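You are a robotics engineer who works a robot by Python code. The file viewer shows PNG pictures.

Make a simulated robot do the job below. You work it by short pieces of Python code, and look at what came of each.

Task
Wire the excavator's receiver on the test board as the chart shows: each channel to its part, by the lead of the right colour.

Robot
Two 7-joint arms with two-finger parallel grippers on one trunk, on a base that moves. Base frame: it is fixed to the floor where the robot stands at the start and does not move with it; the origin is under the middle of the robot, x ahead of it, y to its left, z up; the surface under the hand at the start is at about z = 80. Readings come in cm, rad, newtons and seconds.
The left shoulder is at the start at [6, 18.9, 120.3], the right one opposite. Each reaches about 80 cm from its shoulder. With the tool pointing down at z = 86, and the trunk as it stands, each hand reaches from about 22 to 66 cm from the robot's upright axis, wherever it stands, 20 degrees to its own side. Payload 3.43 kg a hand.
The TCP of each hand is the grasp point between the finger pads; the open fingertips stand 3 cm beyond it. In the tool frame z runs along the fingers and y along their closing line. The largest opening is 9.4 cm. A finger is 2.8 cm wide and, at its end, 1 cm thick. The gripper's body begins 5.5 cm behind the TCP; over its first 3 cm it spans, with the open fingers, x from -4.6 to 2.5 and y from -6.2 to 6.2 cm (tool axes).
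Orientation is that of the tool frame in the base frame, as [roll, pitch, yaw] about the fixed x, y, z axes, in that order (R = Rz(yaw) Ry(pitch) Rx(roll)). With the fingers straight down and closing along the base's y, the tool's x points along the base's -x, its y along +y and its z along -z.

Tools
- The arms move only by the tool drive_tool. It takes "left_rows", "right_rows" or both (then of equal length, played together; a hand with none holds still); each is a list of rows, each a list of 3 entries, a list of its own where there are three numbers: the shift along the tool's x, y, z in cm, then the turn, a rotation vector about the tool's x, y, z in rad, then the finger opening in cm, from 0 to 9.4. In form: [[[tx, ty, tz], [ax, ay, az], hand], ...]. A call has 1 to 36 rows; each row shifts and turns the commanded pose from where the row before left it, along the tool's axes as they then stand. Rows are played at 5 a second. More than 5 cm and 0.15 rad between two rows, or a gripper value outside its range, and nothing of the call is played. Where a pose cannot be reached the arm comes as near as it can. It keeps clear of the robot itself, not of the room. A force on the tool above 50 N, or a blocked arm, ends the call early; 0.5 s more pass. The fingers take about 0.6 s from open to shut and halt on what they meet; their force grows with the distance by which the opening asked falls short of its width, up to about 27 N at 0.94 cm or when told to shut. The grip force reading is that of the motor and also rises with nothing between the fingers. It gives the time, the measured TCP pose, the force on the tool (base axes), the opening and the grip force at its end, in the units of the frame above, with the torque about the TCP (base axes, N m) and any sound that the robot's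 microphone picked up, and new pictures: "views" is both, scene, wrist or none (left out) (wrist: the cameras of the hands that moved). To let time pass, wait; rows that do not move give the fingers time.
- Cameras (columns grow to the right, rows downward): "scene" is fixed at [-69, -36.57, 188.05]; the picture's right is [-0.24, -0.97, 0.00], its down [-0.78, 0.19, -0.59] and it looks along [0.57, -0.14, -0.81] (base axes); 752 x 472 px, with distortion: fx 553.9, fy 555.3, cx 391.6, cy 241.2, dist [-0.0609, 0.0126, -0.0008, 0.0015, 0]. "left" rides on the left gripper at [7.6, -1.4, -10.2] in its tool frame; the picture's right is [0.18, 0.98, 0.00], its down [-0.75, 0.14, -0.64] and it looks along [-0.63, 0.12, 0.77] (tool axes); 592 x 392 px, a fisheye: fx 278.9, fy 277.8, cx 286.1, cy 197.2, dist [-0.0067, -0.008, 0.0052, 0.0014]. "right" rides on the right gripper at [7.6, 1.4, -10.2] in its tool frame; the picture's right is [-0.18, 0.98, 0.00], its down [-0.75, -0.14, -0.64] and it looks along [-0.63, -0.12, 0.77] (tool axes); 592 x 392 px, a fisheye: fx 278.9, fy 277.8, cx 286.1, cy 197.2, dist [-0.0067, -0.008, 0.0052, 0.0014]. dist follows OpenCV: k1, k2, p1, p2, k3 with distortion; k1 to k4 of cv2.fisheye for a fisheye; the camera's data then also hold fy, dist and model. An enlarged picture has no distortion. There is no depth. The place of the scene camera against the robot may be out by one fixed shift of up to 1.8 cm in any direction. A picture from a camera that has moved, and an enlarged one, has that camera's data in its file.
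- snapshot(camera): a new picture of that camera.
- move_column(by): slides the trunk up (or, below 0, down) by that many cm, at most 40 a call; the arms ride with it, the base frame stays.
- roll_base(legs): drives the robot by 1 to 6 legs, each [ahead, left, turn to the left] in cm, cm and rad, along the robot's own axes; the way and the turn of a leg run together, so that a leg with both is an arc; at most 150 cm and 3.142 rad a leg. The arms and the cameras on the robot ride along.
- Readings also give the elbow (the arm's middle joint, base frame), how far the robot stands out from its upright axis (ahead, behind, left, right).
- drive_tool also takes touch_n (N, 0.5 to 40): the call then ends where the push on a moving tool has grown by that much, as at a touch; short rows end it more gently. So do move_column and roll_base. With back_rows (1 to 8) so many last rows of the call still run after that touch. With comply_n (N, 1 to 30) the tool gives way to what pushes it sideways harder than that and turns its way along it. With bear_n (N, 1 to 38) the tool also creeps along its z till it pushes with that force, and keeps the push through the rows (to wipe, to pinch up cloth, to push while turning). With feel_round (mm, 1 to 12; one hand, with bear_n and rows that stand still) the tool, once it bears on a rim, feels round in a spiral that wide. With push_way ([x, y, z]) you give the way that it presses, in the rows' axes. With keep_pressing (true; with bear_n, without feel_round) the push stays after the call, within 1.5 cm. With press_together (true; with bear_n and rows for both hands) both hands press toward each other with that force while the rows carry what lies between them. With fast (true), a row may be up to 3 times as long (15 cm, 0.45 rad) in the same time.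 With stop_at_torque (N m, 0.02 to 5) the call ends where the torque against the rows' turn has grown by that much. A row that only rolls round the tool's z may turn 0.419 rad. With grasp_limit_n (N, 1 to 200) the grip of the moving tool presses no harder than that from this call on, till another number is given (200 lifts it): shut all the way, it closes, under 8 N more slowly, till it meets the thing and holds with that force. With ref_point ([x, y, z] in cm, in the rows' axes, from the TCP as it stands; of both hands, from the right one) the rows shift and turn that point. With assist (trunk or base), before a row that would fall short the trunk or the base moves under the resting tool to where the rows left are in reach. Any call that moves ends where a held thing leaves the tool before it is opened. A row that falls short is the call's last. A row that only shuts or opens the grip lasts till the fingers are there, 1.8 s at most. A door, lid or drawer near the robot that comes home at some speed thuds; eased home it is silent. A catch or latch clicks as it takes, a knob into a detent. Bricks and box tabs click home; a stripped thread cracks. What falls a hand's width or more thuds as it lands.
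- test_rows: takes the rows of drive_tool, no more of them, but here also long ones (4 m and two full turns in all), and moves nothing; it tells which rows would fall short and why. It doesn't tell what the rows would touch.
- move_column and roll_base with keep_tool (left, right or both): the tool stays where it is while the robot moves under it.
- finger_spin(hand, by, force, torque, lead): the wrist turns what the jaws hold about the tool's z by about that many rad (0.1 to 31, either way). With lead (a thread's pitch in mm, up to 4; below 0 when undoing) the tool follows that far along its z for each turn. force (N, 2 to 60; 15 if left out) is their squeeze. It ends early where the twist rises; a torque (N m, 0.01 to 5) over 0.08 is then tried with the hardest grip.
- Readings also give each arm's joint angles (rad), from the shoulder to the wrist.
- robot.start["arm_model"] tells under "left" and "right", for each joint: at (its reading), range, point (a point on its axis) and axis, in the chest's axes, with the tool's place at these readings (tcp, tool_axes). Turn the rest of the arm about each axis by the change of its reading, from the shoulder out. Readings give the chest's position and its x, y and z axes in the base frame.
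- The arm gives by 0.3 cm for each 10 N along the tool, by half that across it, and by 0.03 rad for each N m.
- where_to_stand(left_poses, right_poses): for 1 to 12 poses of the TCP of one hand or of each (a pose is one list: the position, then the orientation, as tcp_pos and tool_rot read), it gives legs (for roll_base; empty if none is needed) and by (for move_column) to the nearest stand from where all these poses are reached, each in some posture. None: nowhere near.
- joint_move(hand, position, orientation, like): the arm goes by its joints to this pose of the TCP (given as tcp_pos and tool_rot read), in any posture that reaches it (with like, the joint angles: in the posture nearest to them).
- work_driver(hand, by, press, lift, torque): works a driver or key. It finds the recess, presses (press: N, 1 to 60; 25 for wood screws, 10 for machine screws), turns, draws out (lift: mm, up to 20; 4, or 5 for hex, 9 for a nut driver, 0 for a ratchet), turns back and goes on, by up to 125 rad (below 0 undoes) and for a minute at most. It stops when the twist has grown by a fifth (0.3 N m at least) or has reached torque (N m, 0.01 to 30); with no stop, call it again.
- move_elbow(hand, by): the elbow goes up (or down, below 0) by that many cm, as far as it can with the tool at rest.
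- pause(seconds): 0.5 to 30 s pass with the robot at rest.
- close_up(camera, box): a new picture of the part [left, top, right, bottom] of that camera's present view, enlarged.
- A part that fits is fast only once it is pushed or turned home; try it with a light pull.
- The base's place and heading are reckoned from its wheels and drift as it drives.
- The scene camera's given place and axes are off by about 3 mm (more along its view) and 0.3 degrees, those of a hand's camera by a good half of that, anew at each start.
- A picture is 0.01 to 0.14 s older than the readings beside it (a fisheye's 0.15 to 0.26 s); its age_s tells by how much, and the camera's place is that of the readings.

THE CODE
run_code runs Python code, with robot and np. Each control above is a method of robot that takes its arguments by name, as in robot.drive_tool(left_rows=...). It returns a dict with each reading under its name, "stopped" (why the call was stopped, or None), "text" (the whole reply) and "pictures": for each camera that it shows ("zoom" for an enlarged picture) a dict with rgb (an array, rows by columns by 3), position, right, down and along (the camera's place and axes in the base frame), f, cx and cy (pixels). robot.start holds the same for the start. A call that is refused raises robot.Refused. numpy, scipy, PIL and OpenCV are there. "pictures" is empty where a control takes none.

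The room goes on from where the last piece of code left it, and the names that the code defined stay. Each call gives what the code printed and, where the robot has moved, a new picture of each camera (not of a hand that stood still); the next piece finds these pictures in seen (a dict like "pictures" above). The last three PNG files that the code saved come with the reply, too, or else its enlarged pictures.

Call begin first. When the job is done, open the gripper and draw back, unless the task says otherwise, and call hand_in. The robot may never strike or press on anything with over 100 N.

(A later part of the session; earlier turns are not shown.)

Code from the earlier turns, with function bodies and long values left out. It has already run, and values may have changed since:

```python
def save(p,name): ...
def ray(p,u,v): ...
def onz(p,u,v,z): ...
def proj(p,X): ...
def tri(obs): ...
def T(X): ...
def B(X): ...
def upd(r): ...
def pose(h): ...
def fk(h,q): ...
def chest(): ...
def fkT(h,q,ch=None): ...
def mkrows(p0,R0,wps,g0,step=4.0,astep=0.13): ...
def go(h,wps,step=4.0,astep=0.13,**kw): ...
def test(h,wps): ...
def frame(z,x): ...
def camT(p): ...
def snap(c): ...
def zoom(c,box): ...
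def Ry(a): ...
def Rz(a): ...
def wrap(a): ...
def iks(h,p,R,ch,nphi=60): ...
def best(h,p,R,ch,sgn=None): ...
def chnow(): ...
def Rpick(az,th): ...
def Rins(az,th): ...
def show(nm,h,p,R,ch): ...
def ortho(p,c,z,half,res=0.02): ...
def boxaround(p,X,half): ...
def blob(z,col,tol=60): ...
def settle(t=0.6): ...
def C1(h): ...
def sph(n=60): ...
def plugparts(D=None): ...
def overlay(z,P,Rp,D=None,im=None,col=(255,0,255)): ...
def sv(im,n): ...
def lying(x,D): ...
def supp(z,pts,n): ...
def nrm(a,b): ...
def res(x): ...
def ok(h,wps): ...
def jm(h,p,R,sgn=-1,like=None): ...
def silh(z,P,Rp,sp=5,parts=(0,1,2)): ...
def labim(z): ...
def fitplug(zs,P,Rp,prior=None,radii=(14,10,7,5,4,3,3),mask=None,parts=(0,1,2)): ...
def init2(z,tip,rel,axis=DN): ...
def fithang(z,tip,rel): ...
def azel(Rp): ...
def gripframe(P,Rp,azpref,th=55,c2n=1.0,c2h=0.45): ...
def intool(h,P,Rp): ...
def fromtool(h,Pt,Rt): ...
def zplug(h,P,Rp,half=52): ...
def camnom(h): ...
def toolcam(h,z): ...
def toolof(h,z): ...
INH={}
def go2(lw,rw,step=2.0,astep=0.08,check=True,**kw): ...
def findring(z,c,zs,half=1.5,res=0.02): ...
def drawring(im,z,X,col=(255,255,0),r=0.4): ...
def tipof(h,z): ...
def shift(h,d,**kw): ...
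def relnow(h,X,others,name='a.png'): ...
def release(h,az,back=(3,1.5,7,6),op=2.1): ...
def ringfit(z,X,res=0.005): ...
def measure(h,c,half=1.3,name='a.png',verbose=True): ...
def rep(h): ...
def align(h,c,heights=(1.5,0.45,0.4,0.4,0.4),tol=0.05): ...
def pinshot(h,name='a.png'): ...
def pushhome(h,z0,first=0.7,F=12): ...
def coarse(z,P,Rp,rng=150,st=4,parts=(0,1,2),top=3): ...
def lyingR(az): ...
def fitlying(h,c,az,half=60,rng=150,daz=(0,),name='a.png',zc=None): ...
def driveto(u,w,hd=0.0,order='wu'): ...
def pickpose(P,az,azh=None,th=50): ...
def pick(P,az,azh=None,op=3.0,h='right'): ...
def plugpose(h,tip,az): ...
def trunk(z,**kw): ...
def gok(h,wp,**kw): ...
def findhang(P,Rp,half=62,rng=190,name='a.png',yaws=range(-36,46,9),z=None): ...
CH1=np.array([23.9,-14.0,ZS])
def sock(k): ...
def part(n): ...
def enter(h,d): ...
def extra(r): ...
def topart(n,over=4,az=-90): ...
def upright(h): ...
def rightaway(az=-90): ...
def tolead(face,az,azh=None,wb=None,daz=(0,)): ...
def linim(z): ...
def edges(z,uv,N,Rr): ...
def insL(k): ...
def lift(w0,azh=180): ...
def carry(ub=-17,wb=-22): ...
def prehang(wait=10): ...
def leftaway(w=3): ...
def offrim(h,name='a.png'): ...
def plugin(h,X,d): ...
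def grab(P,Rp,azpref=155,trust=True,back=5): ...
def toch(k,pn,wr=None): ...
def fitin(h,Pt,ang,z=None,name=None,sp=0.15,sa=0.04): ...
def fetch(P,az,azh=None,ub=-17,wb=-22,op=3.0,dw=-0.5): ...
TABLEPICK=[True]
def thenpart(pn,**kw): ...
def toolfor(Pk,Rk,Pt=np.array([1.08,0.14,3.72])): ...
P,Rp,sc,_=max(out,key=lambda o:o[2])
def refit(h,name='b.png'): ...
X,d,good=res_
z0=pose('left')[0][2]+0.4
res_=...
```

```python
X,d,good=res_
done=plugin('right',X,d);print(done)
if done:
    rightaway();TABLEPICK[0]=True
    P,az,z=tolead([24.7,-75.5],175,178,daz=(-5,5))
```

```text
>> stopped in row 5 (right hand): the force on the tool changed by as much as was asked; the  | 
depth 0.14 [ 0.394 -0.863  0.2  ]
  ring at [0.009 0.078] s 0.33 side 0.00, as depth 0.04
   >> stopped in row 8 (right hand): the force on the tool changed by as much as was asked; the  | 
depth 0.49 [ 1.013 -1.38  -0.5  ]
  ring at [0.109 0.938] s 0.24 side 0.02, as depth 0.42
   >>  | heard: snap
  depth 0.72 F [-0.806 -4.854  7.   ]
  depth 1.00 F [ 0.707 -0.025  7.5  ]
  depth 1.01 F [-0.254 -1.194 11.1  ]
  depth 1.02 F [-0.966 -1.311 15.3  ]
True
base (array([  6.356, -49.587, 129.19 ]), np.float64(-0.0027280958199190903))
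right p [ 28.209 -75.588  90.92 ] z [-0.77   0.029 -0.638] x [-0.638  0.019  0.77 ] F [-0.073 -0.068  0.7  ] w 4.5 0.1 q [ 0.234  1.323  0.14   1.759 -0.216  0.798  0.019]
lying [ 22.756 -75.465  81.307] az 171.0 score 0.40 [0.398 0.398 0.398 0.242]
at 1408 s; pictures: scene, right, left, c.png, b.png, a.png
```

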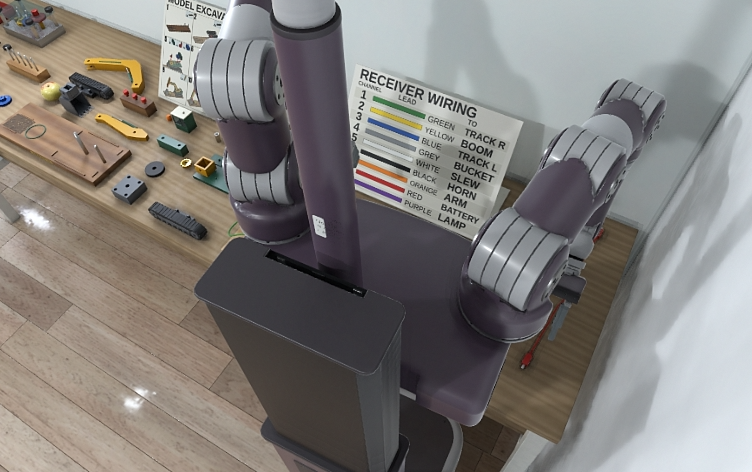

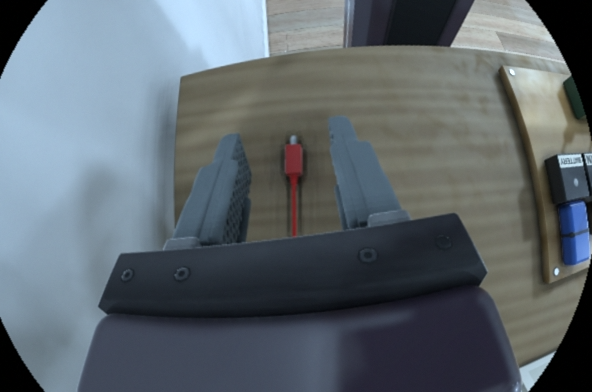

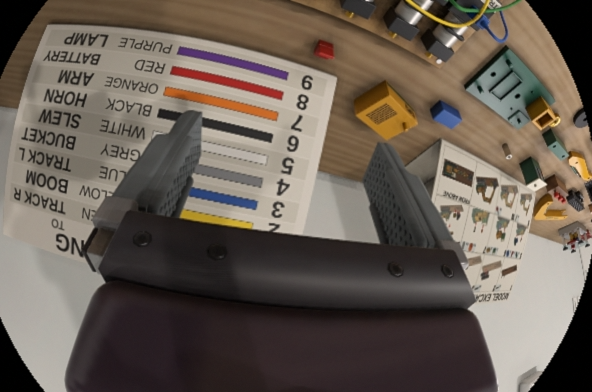

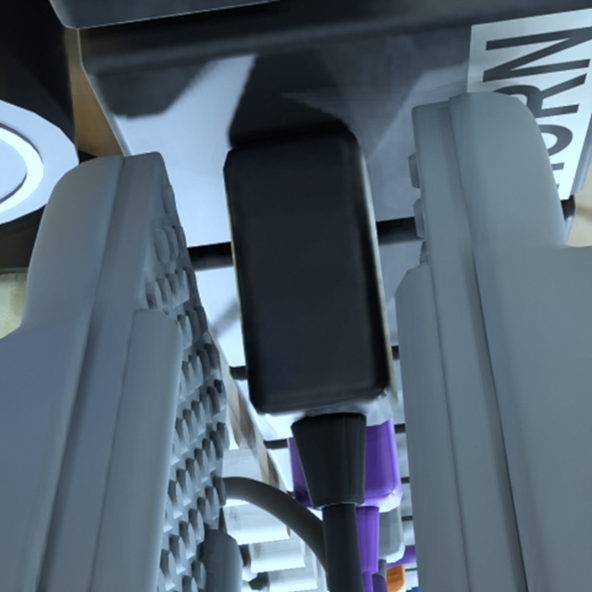

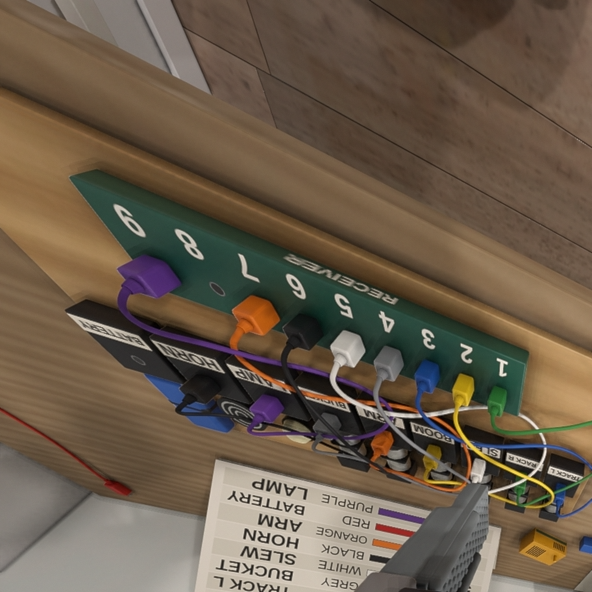

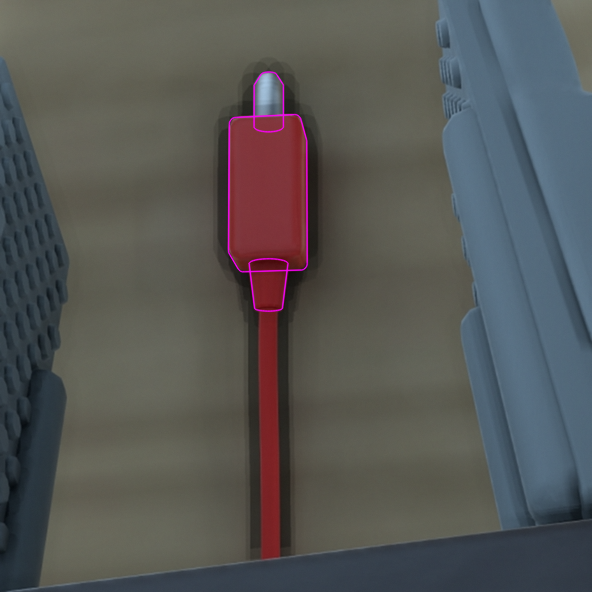

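```python
BA=np.radians(-3.0);CH1[:2]+=np.array([22.7,-30.1])-sock(6)[:2];print(sock(8),part('HORN'),part('BATTERY'))
P,Rp=fetch(P,az,174,ub=-17,wb=-39)
```

```text
[ 22.386 -36.092  83.3  ] [ 31.418 -43.174  83.3  ] [ 31.146 -48.367  83.3  ]
lying [ 22.755 -75.387  81.222] az 171.2 score 0.39 [0.386 0.386]
correction [ 0.028  0.068 -1.327]
   >> stopped in row 8 (right hand): the force on the tool changed by as much as was asked; the  | 
touch at 80.09104512460227
right in hand [0.724 0.089 4.099] angle 49.8 ay -0.013 score 0.36  finger corner 0.40 over the face
right p [ 27.144 -76.088  88.04 ] z [-0.762  0.084 -0.642] x [-0.638  0.07   0.767] F [-0.551 -1.608  0.7  ] w 1.19 26.8 q [ 0.29   1.395  0.171  1.681 -0.204  0.77   0.028]
base (array([-16.95 , -39.037, 140.54 ]), np.float64(-0.00782118242813935))
[ 33.732 -50.064  95.891]
hang [ 32.818 -49.362  95.648] axis [-0.047  0.009 -0.999] face az 211.8 score 0.40 [0.4   0.162 0.204 0.4   0.4   0.4   0.399 0.4   0.4   0.4   0.4   0.4   0.4  ]
at 1468 s; pictures: scene, right, left, b.png, a.png
```

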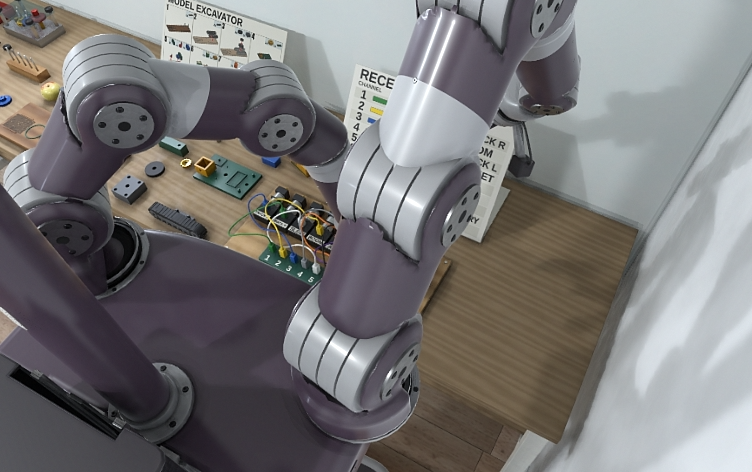

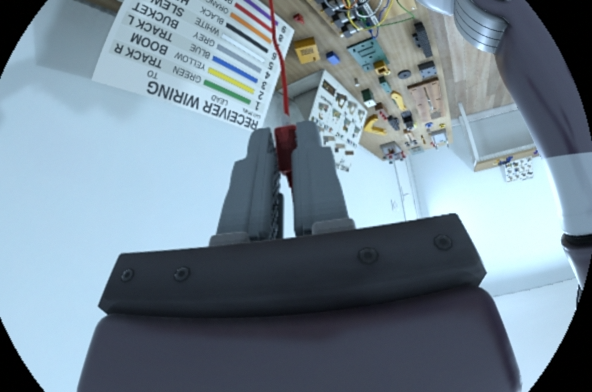

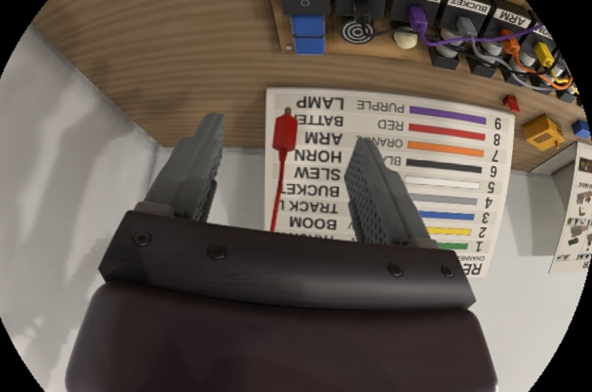

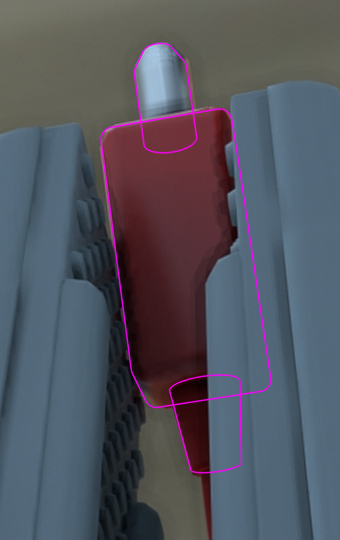

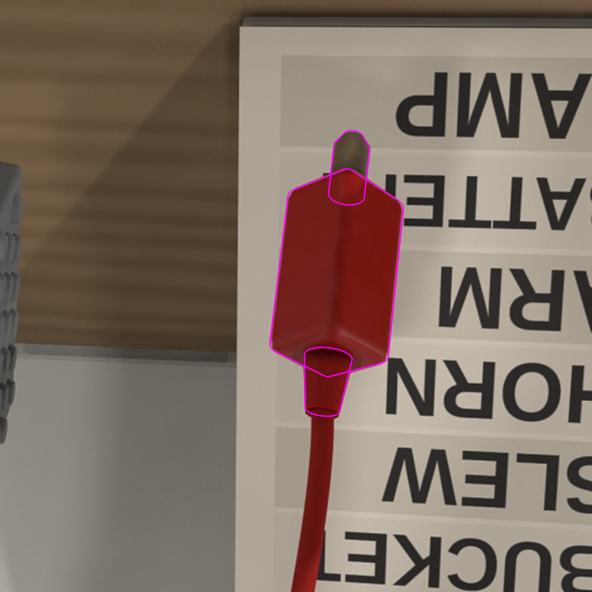

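```python
if grab(P,Rp): 
    res_=toch(8,'BATTERY',wr=-44);print(res_)
```

```text
between fingers axis [-0.017  0.002 -1.   ] face az 211.3 score 0.32 correction [0.355 0.031 0.106]
left p [ 32.167 -48.146  99.66 ] z [ 0.262 -0.478 -0.838] x [-0.465  0.699 -0.544] F [-0.892  0.809  0.6  ] w 1.19 26.8 q [-0.435  1.122  0.623  1.063 -1.148 -0.358  0.648]
left in hand [0.665 0.156 4.064] angle 56.3 ay 0.024 score 0.31  finger corner 0.48 over the face
  socket [ 22.435 -36.337  83.232] s 0.47 k 1.006 e 0.003 axis [ 0.001  0.005 -1.   ] d [ 3.401 -0.112 -3.349] 
left in hand [0.671 0.112 4.053] angle 56.9 ay 0.007 score 0.37  finger corner 0.49 over the face
  socket [ 22.523 -36.21   83.305] s 0.46 k 0.993 e 0.002 axis [-0.003  0.001 -1.   ] d [ 0.412  0.008 -1.357] 
  socket [ 22.452 -36.181  83.326] s 0.45 k 0.998 e 0.003 axis [-0.003 -0.    -1.   ] d [ 0.004  0.075 -0.633] 
  socket [ 22.33  -36.242  83.229] s 0.54 k 1.010 e 0.002 axis [-0.004  0.    -1.   ] d [-0.025  0.03  -0.346] 
(array([ 22.33 , -36.242,  83.229]), array([-0.025,  0.03 , -0.346]), np.True_)
at 1492 s; pictures: scene, right, left, c.png, a.png
```

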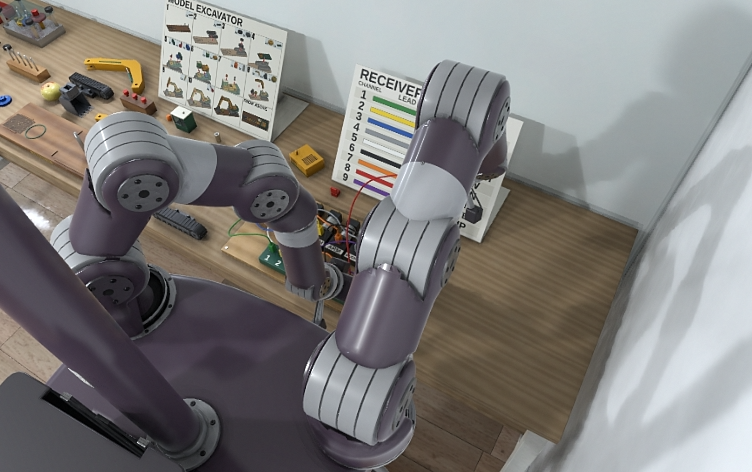

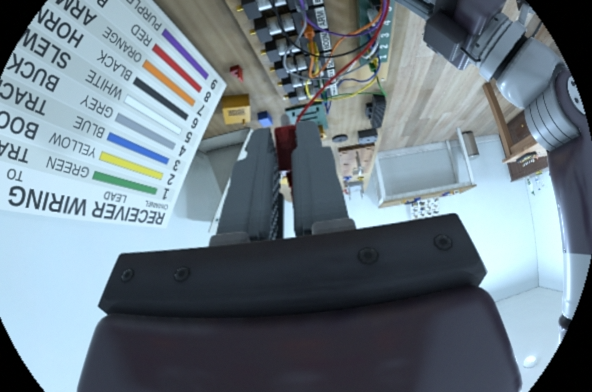

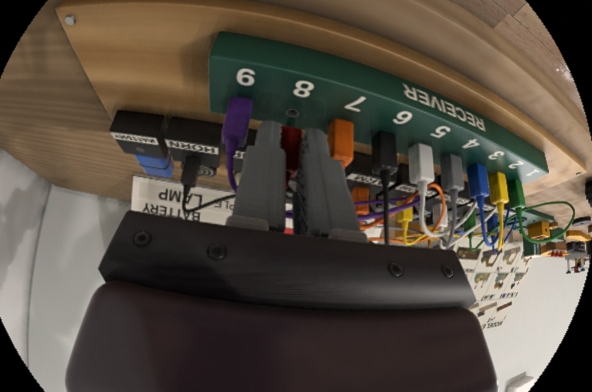

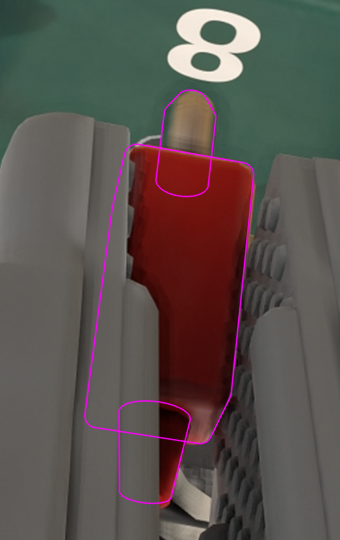

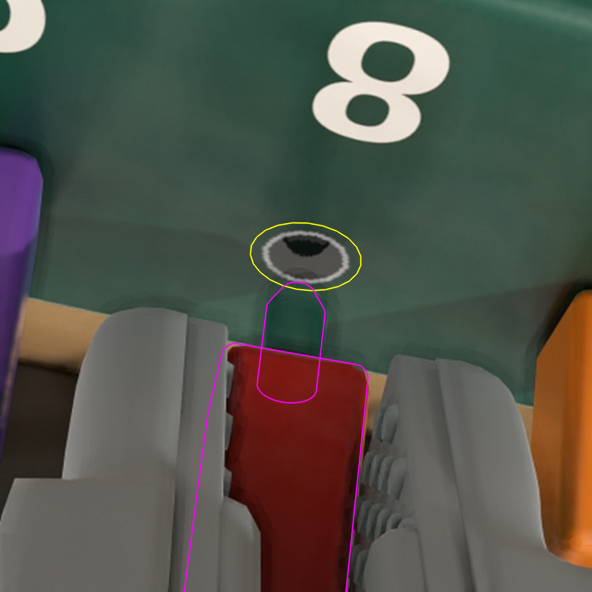

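```python
X,d,good=res_
if plugin('left',X,d): res_=thenpart('BATTERY');print(res_[2])
```

```text
>> stopped in row 8 (left hand): the force on the tool changed by as much as was asked; the c | 
depth 0.35 [-2.131 -2.26  -2.   ]
  ring at [0.358 0.067] s 0.26 side 0.03, as depth 0.24
   >> stopped in row 5 (left hand): the force on the tool changed by as much as was asked; the c | 
depth 0.38 [-1.818  0.63  -1.5  ]
  ring at [0.558 0.089] s 0.17 side 0.03, as depth 0.37
   >>  | heard: snap
  depth 0.77 F [-5.283  0.68   7.6  ]
  depth 0.85 F [-3.82   2.044  9.3  ]
  depth 0.87 F [-4.424  2.985 14.1  ]
right in hand [0.825 0.147 3.899] angle 50.4 ay 0.000 score 0.39  finger corner 0.33 over the face
  socket [ 31.045 -49.221  83.542] s 0.42 k 0.992 e 0.004 axis [-0.005  0.005 -1.   ] d [-0.139  0.338 -3.484] 
  socket [ 30.972 -49.158  83.38 ] s 0.40 k 1.018 e 0.004 axis [-0.003  0.003 -1.   ] d [ 0.045  0.124 -1.489] 
  socket [ 31.072 -49.112  83.385] s 0.38 k 0.999 e 0.005 axis [-0.003  0.002 -1.   ] d [-0.068  0.03  -0.419] 
  socket [ 31.07  -49.103  83.376] s 0.38 k 1.001 e 0.005 axis [-0.003  0.002 -1.   ] d [-0.07   0.039 -0.428] 
  socket [ 31.125 -49.226  83.397] s 0.46 k 0.997 e 0.004 axis [-0.004  0.003 -1.   ] d [-0.019 -0.018 -0.397] 
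True
at 1523 s; pictures: scene, right, left, b.png, c.png, a.png
```

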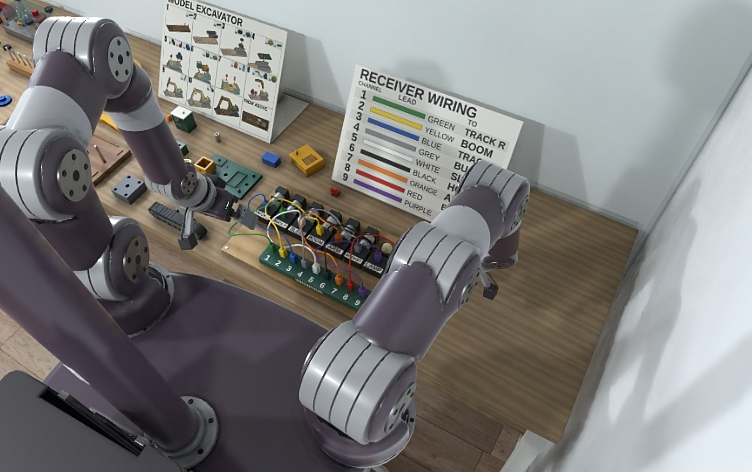

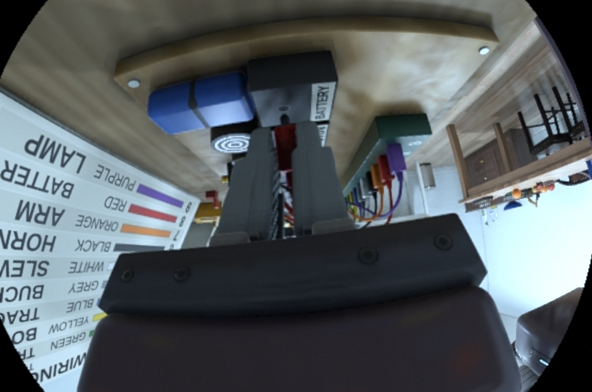

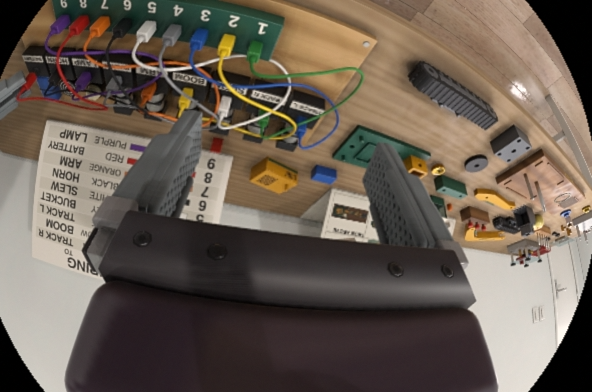

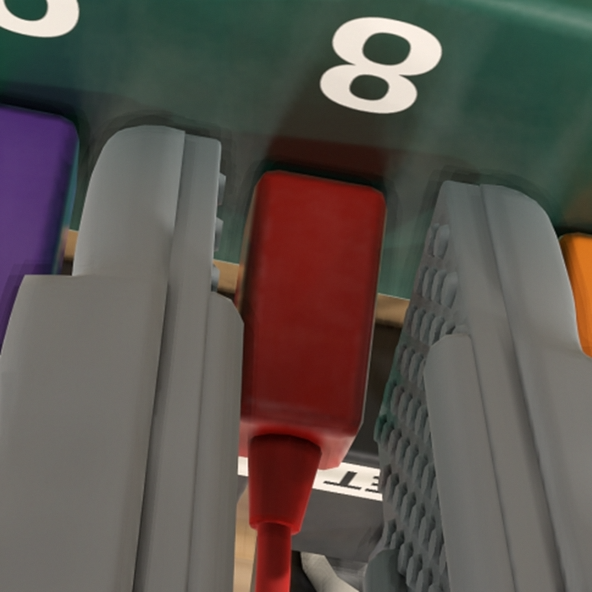

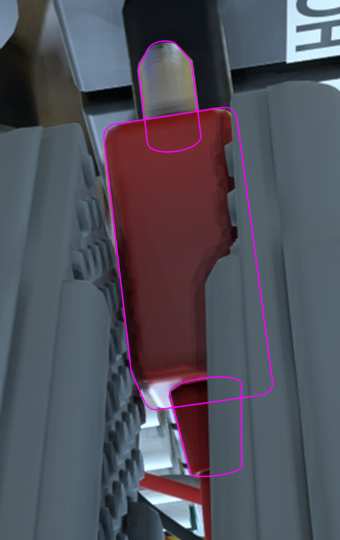

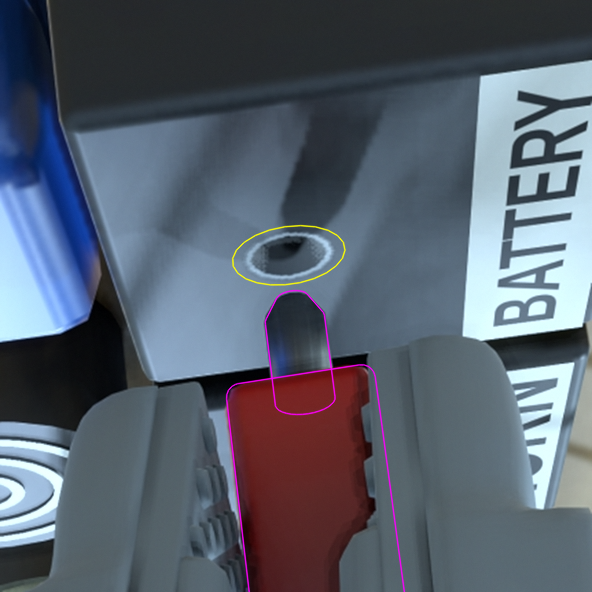

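```python
X,d,good=res_
done=plugin('right',X,d);print(done)
if done:
    release.__defaults__=((3,1.5,7,6),1.9)
    rightaway()
```

```text
>> stopped in row 7 (right hand): the force on the tool changed by as much as was asked; the  | 
depth -0.01 [-0.103 -0.916  1.5  ]
  ring at [ 0.077 -0.161] s 0.31 side 0.09, as depth -0.08
   >> stopped in row 7 (right hand): the force on the tool changed by as much as was asked; the  | 
depth 0.28 [-0.044  0.78  -1.6  ]
  ring at [0.075 0.739] s 0.24 side 0.02, as depth 0.36
   >>  | heard: snap
  depth 0.93 F [-2.515 -1.115  7.2  ]
  depth 0.97 F [-2.199 -2.187  8.   ]
  depth 0.99 F [-1.15  -0.526 14.   ]
True
at 1545 s; pictures: scene, right, a.png, c.png, b.png
```

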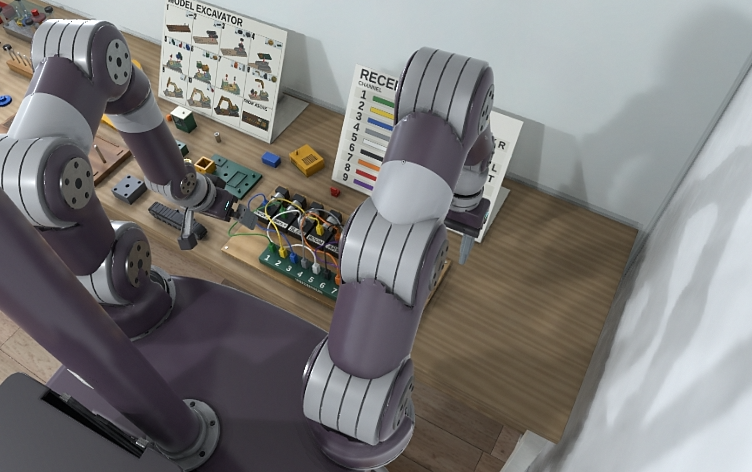

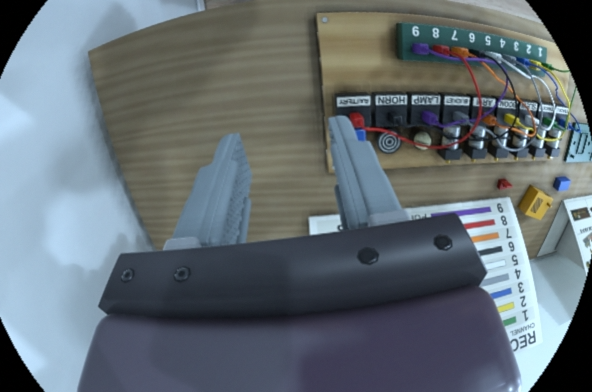

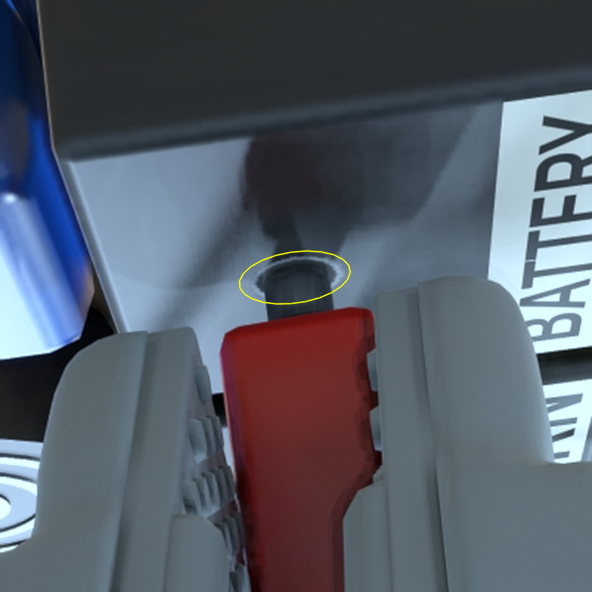

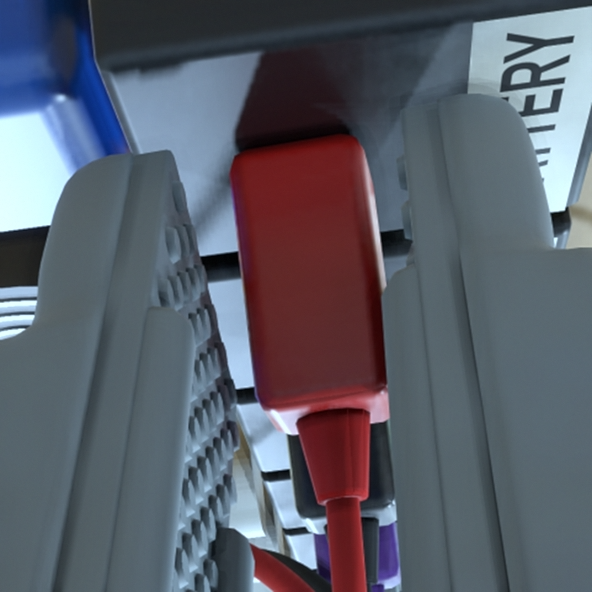

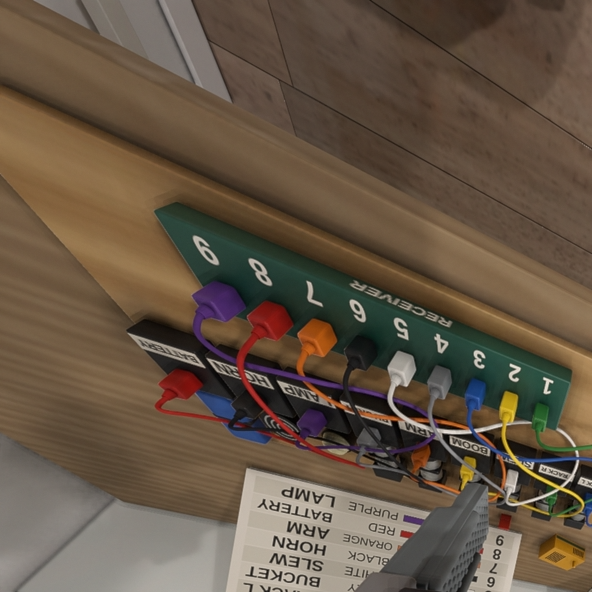

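```python
print(pose('left'), pose('right'))
print(chnow())
for c in ['scene','left','right']:
    p=snap(c)
    save(p,c+'_chk')
```

```text
(array([ 17.637, -12.212, 103.18 ]), array([[-0.911, -0.087,  0.402],
       [-0.078,  0.996,  0.038],
       [-0.404,  0.003, -0.915]])) (array([ 26.025, -56.281, 108.   ]), array([[-0.99 ,  0.001, -0.14 ],
       [ 0.001,  1.   , -0.001],
       [ 0.14 , -0.002, -0.99 ]]))
(array([-17.102, -39.138, 129.18 ]), np.float64(-0.007962551938059066))
Traceback (most recent call last):
  File "code121", line 6, in <module>
    save(p,c+'_chk')
    ~~~~^^^^^^^^^^^^
  File "code1", line 8, in save
    Image.fromarray(p['rgb']).save(name)
    ~~~~~~~~~~~~~~~~~~~~~~~~~~~~~~^^^^^^
ValueError: unknown file extension:
at 1545 s; pictures: none, as the robot has not moved
```

```python
for c in ['scene','left','right']:
    p=snap(c)
    save(p,c+'_chk.png')
```

```text
at 1545 s; pictures: scene_chk.png, left_chk.png, right_chk.png
```

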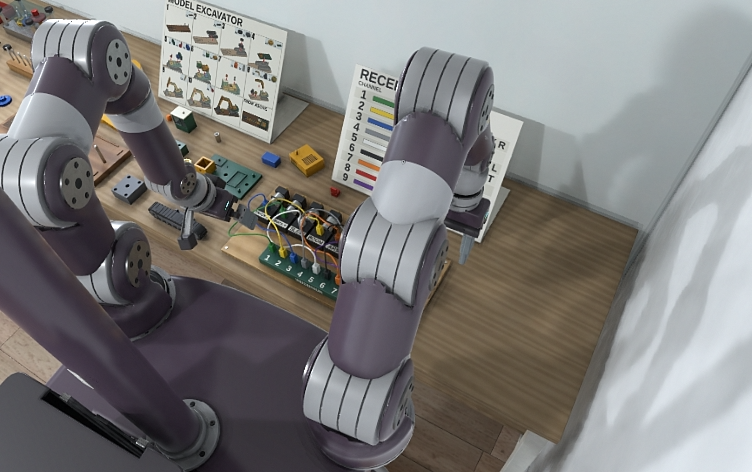

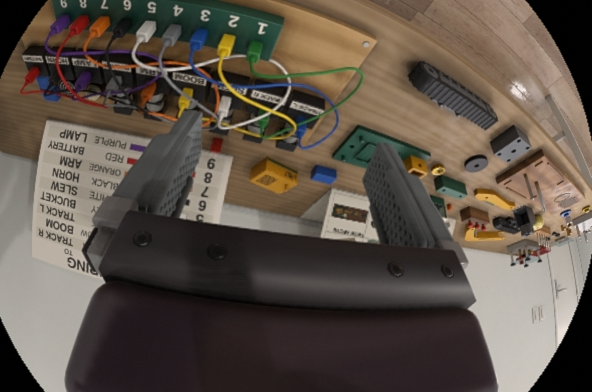

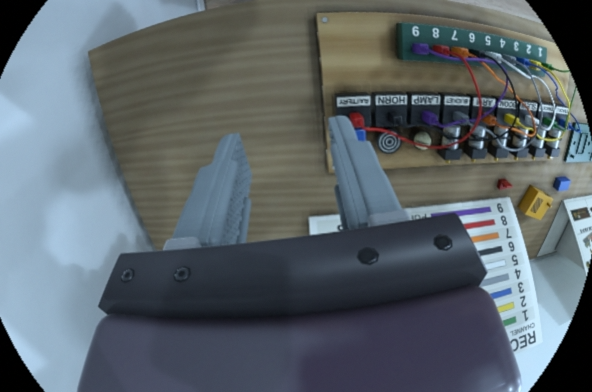

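```python
from PIL import Image
def up(p,name):
    Image.fromarray(np.ascontiguousarray(p['rgb'][::-1,::-1])).save(name)
p=zoom('left',[150,0,300,100]); up(p,'a.png')
p=zoom('left',[20,0,170,100]); up(p,'b.png')
p=zoom('left',[150,60,340,170]); up(p,'c.png')
```

```text
at 1545 s; pictures: a.png, b.png, c.png
```

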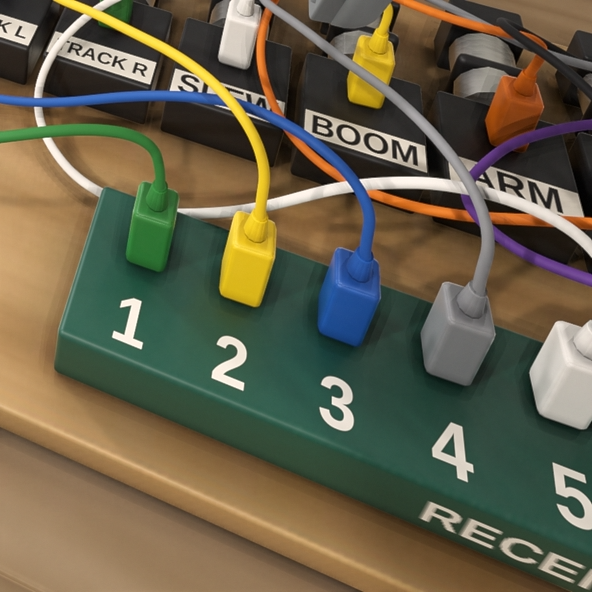

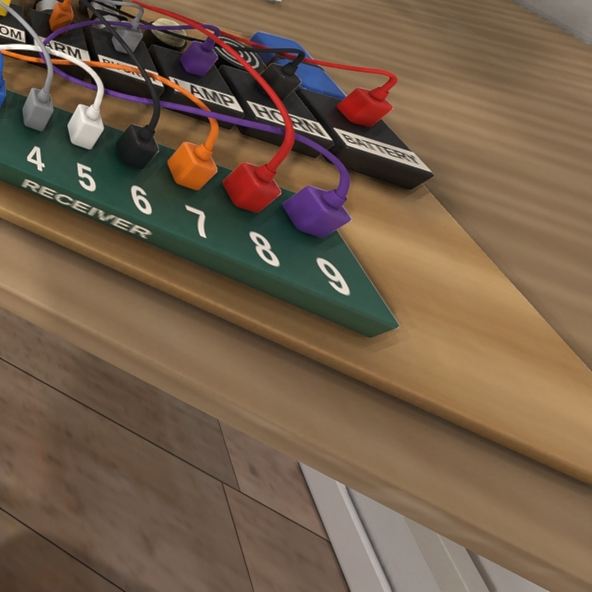

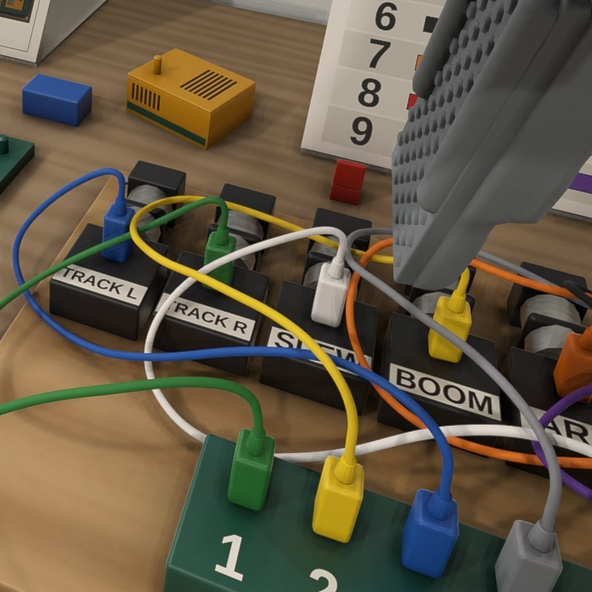

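```python
p=zoom('right',[330,70,470,170]); up(p,'a.png')
p=zoom('right',[440,70,570,170]); up(p,'b.png')
p=zoom('left',[20,110,240,290]); up(p,'c.png')
```

```text
at 1545 s; pictures: a.png, b.png, c.png
```

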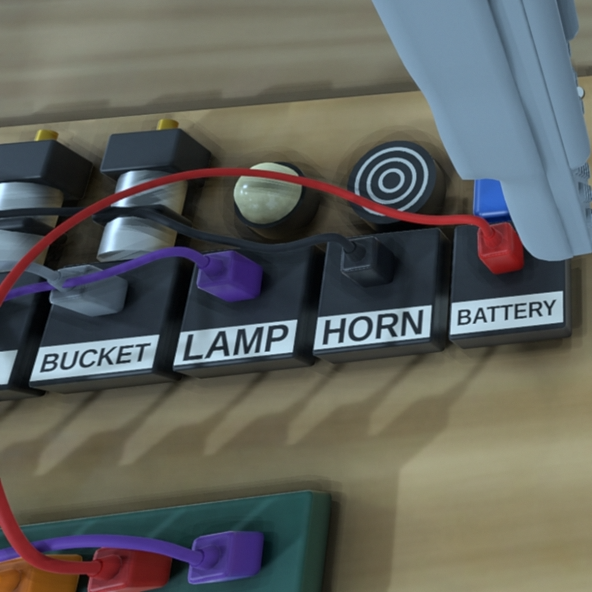

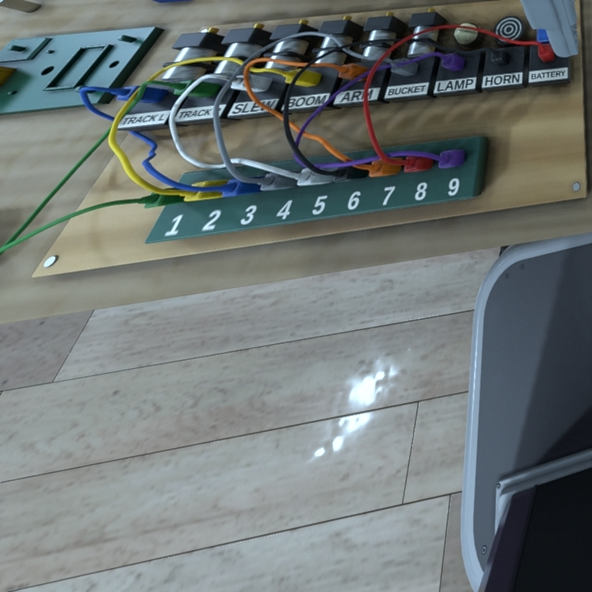

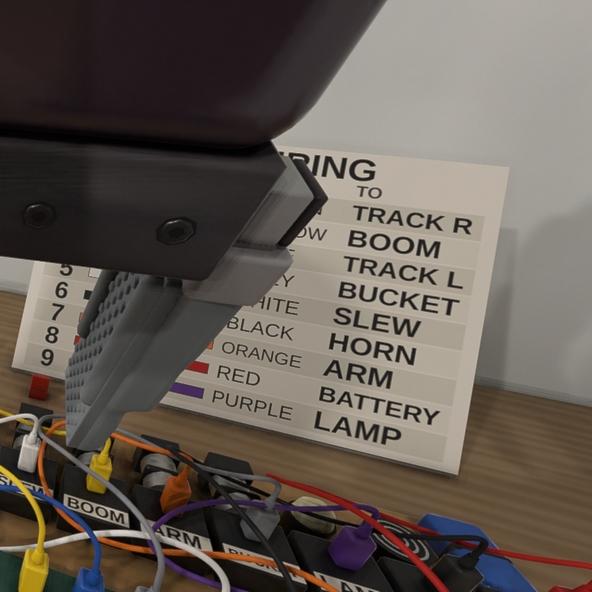

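```python
r=robot.drive_tool(right_rows=[[[0,0,0],[0,0,0],9.4]]*3,views='none'); print(r['stopped'])
shift('left',[0,0,5])
print(pose('left')[0],pose('right')[0])
r=robot.roll_base(legs=[[-20,0,0]]); print(r['text'])
```

```text
None
left p [ 17.548 -12.337 108.14 ] z [ 0.402  0.038 -0.915] x [-0.911 -0.078 -0.404] F [ 0.127 -0.429  0.5  ] w 9.41 0.0 q [ 0.354 -0.096  0.979  2.07  -0.438 -0.239  0.187]
[ 17.548 -12.337 108.14 ] [ 26.12  -56.192 108.21 ]
t: 1549.2
left_tcp_pos: [-9.88, -7.49, 107.94]
left_tool_rot: [3.138, 0.416, 2.477]
left_force: [-0.1, 0.5, 0.3]
left_torque: [-0.01, 0.03, 0.04]
left_gripper_width: 9.41
left_gripper_force: 0.1
left_joint angles: [0.354, -0.091, 0.984, 2.065, -0.433, -0.243, 0.183]
left_elbow: [-24.19, 0.87, 152.59]
right_tcp_pos: [-33.64, -45.46, 108.11]
right_tool_rot: [-3.141, -0.139, 2.392]
right_force: [-0.1, 0.4, 0.8]
right_torque: [-0.03, -0.01, -0.02]
right_gripper_width: 9.4
right_gripper_force: 0.1
right_joint angles: [-0.054, 0.696, 0.11, 1.827, 0.01, 0.648, 0.038]
right_elbow: [-43.98, -37.0, 150.51]
trunk travel left (down, up): [-86.9, 12.1]
robot x, y, heading: [-53.9, -3.47, -0.761]
stands out: [50.7, 25.6, 33.5, 26.3]
chest position: [-53.5, -3.7, 129.57]
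chest axes: [[0.7262, -0.6874, -0.0013], [0.6874, 0.7262, -0.0003], [0.0011, -0.0007, 1.0]]
at 1549 s; pictures: scene, right, left
```

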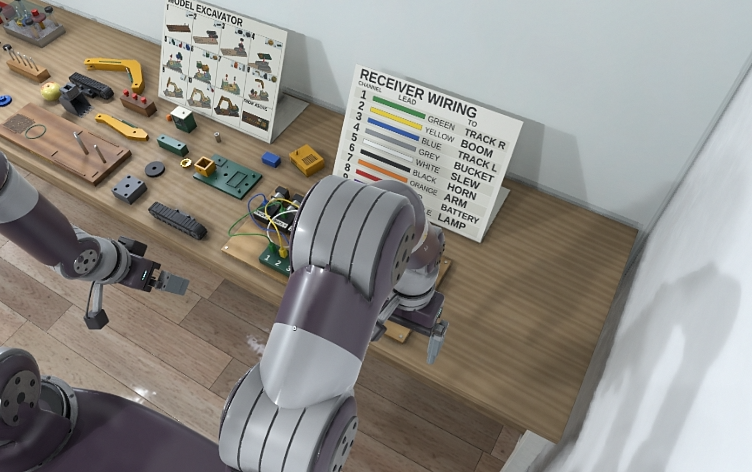

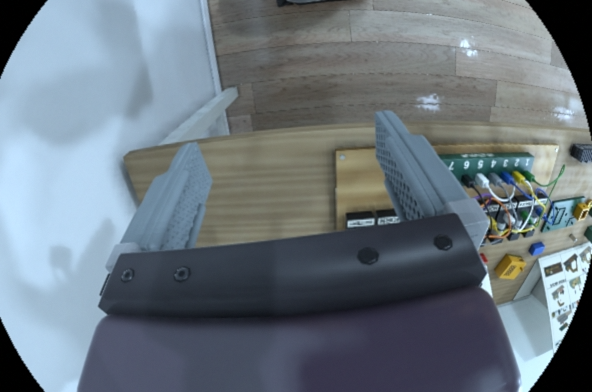

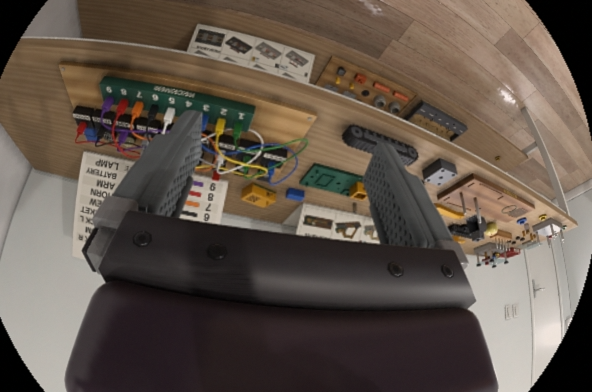

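```python
r=robot.roll_base(legs=[[0,35,0]]); print(r['stopped'], r['robot x, y, heading'] if 'robot x, y, heading' in r else '')
robot.pause(seconds=3)
p=zoom('scene',[215,170,345,300]); save(p,'a.png')
p=zoom('scene',[310,200,440,330]); save(p,'b.png')
```

```text
None [-29.99, 21.4, -0.764]
at 1555 s; pictures: scene, right, left, a.png, b.png
```

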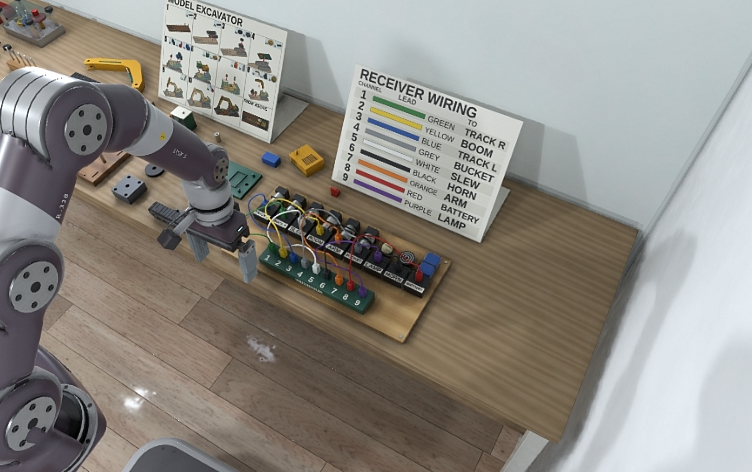

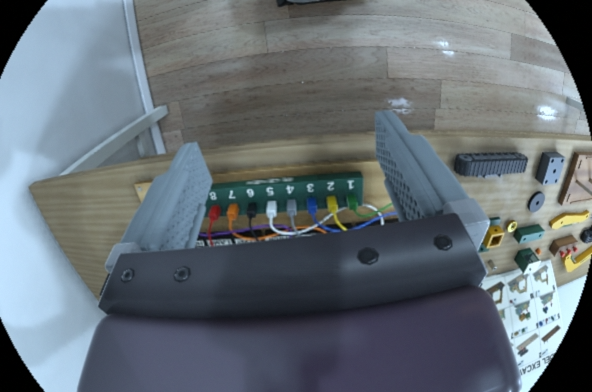

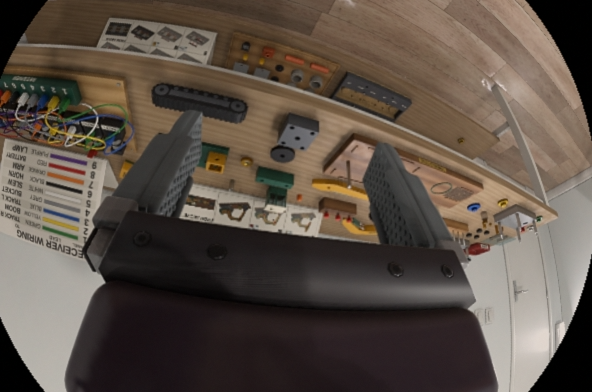

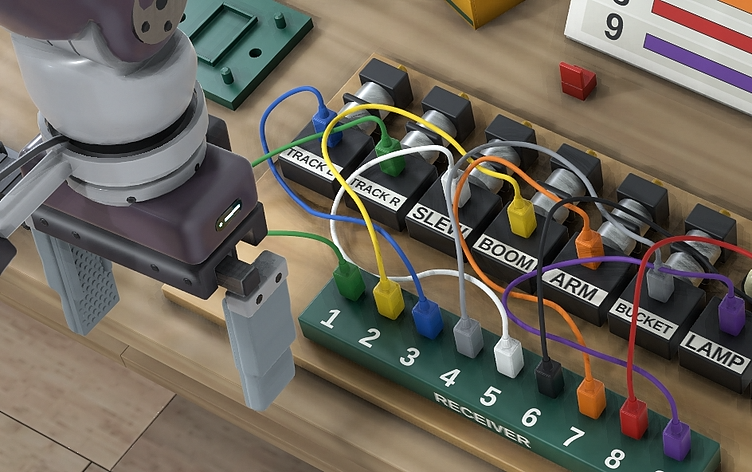

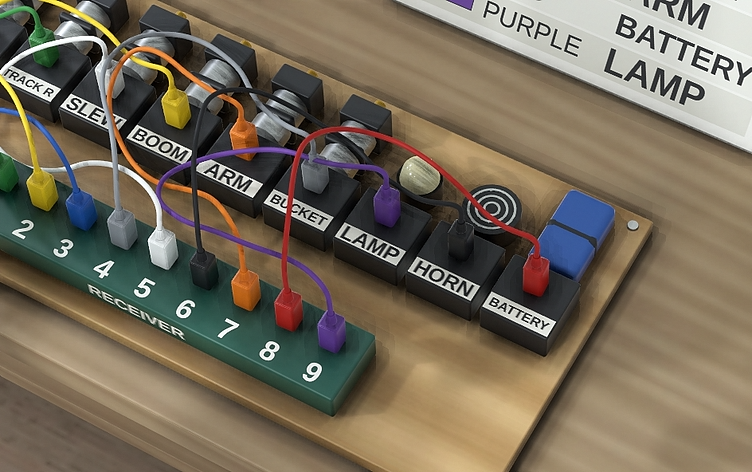

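```python
p=zoom('right',[280,160,370,250]); up(p,'a.png')
p=zoom('right',[200,165,290,255]); up(p,'b.png')
```

```text
at 1555 s; pictures: a.png, b.png
```

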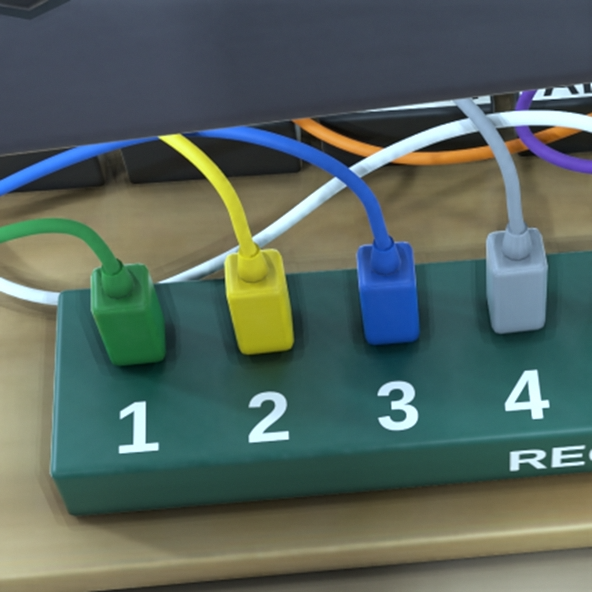

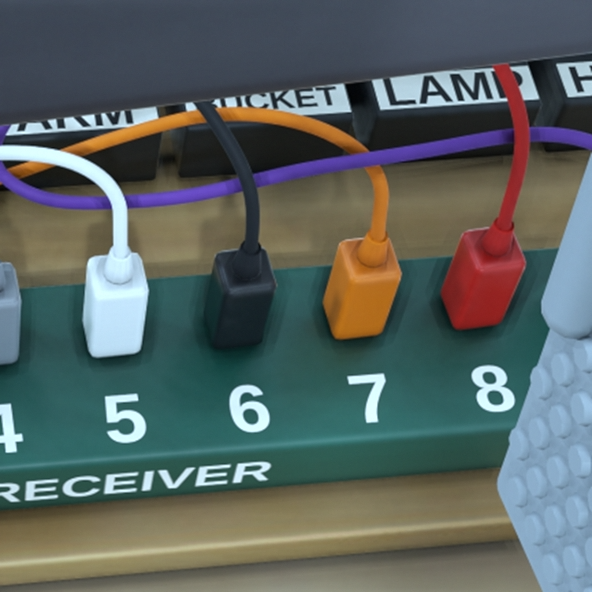

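Request:
hand_in()

```text
Handed in.
```

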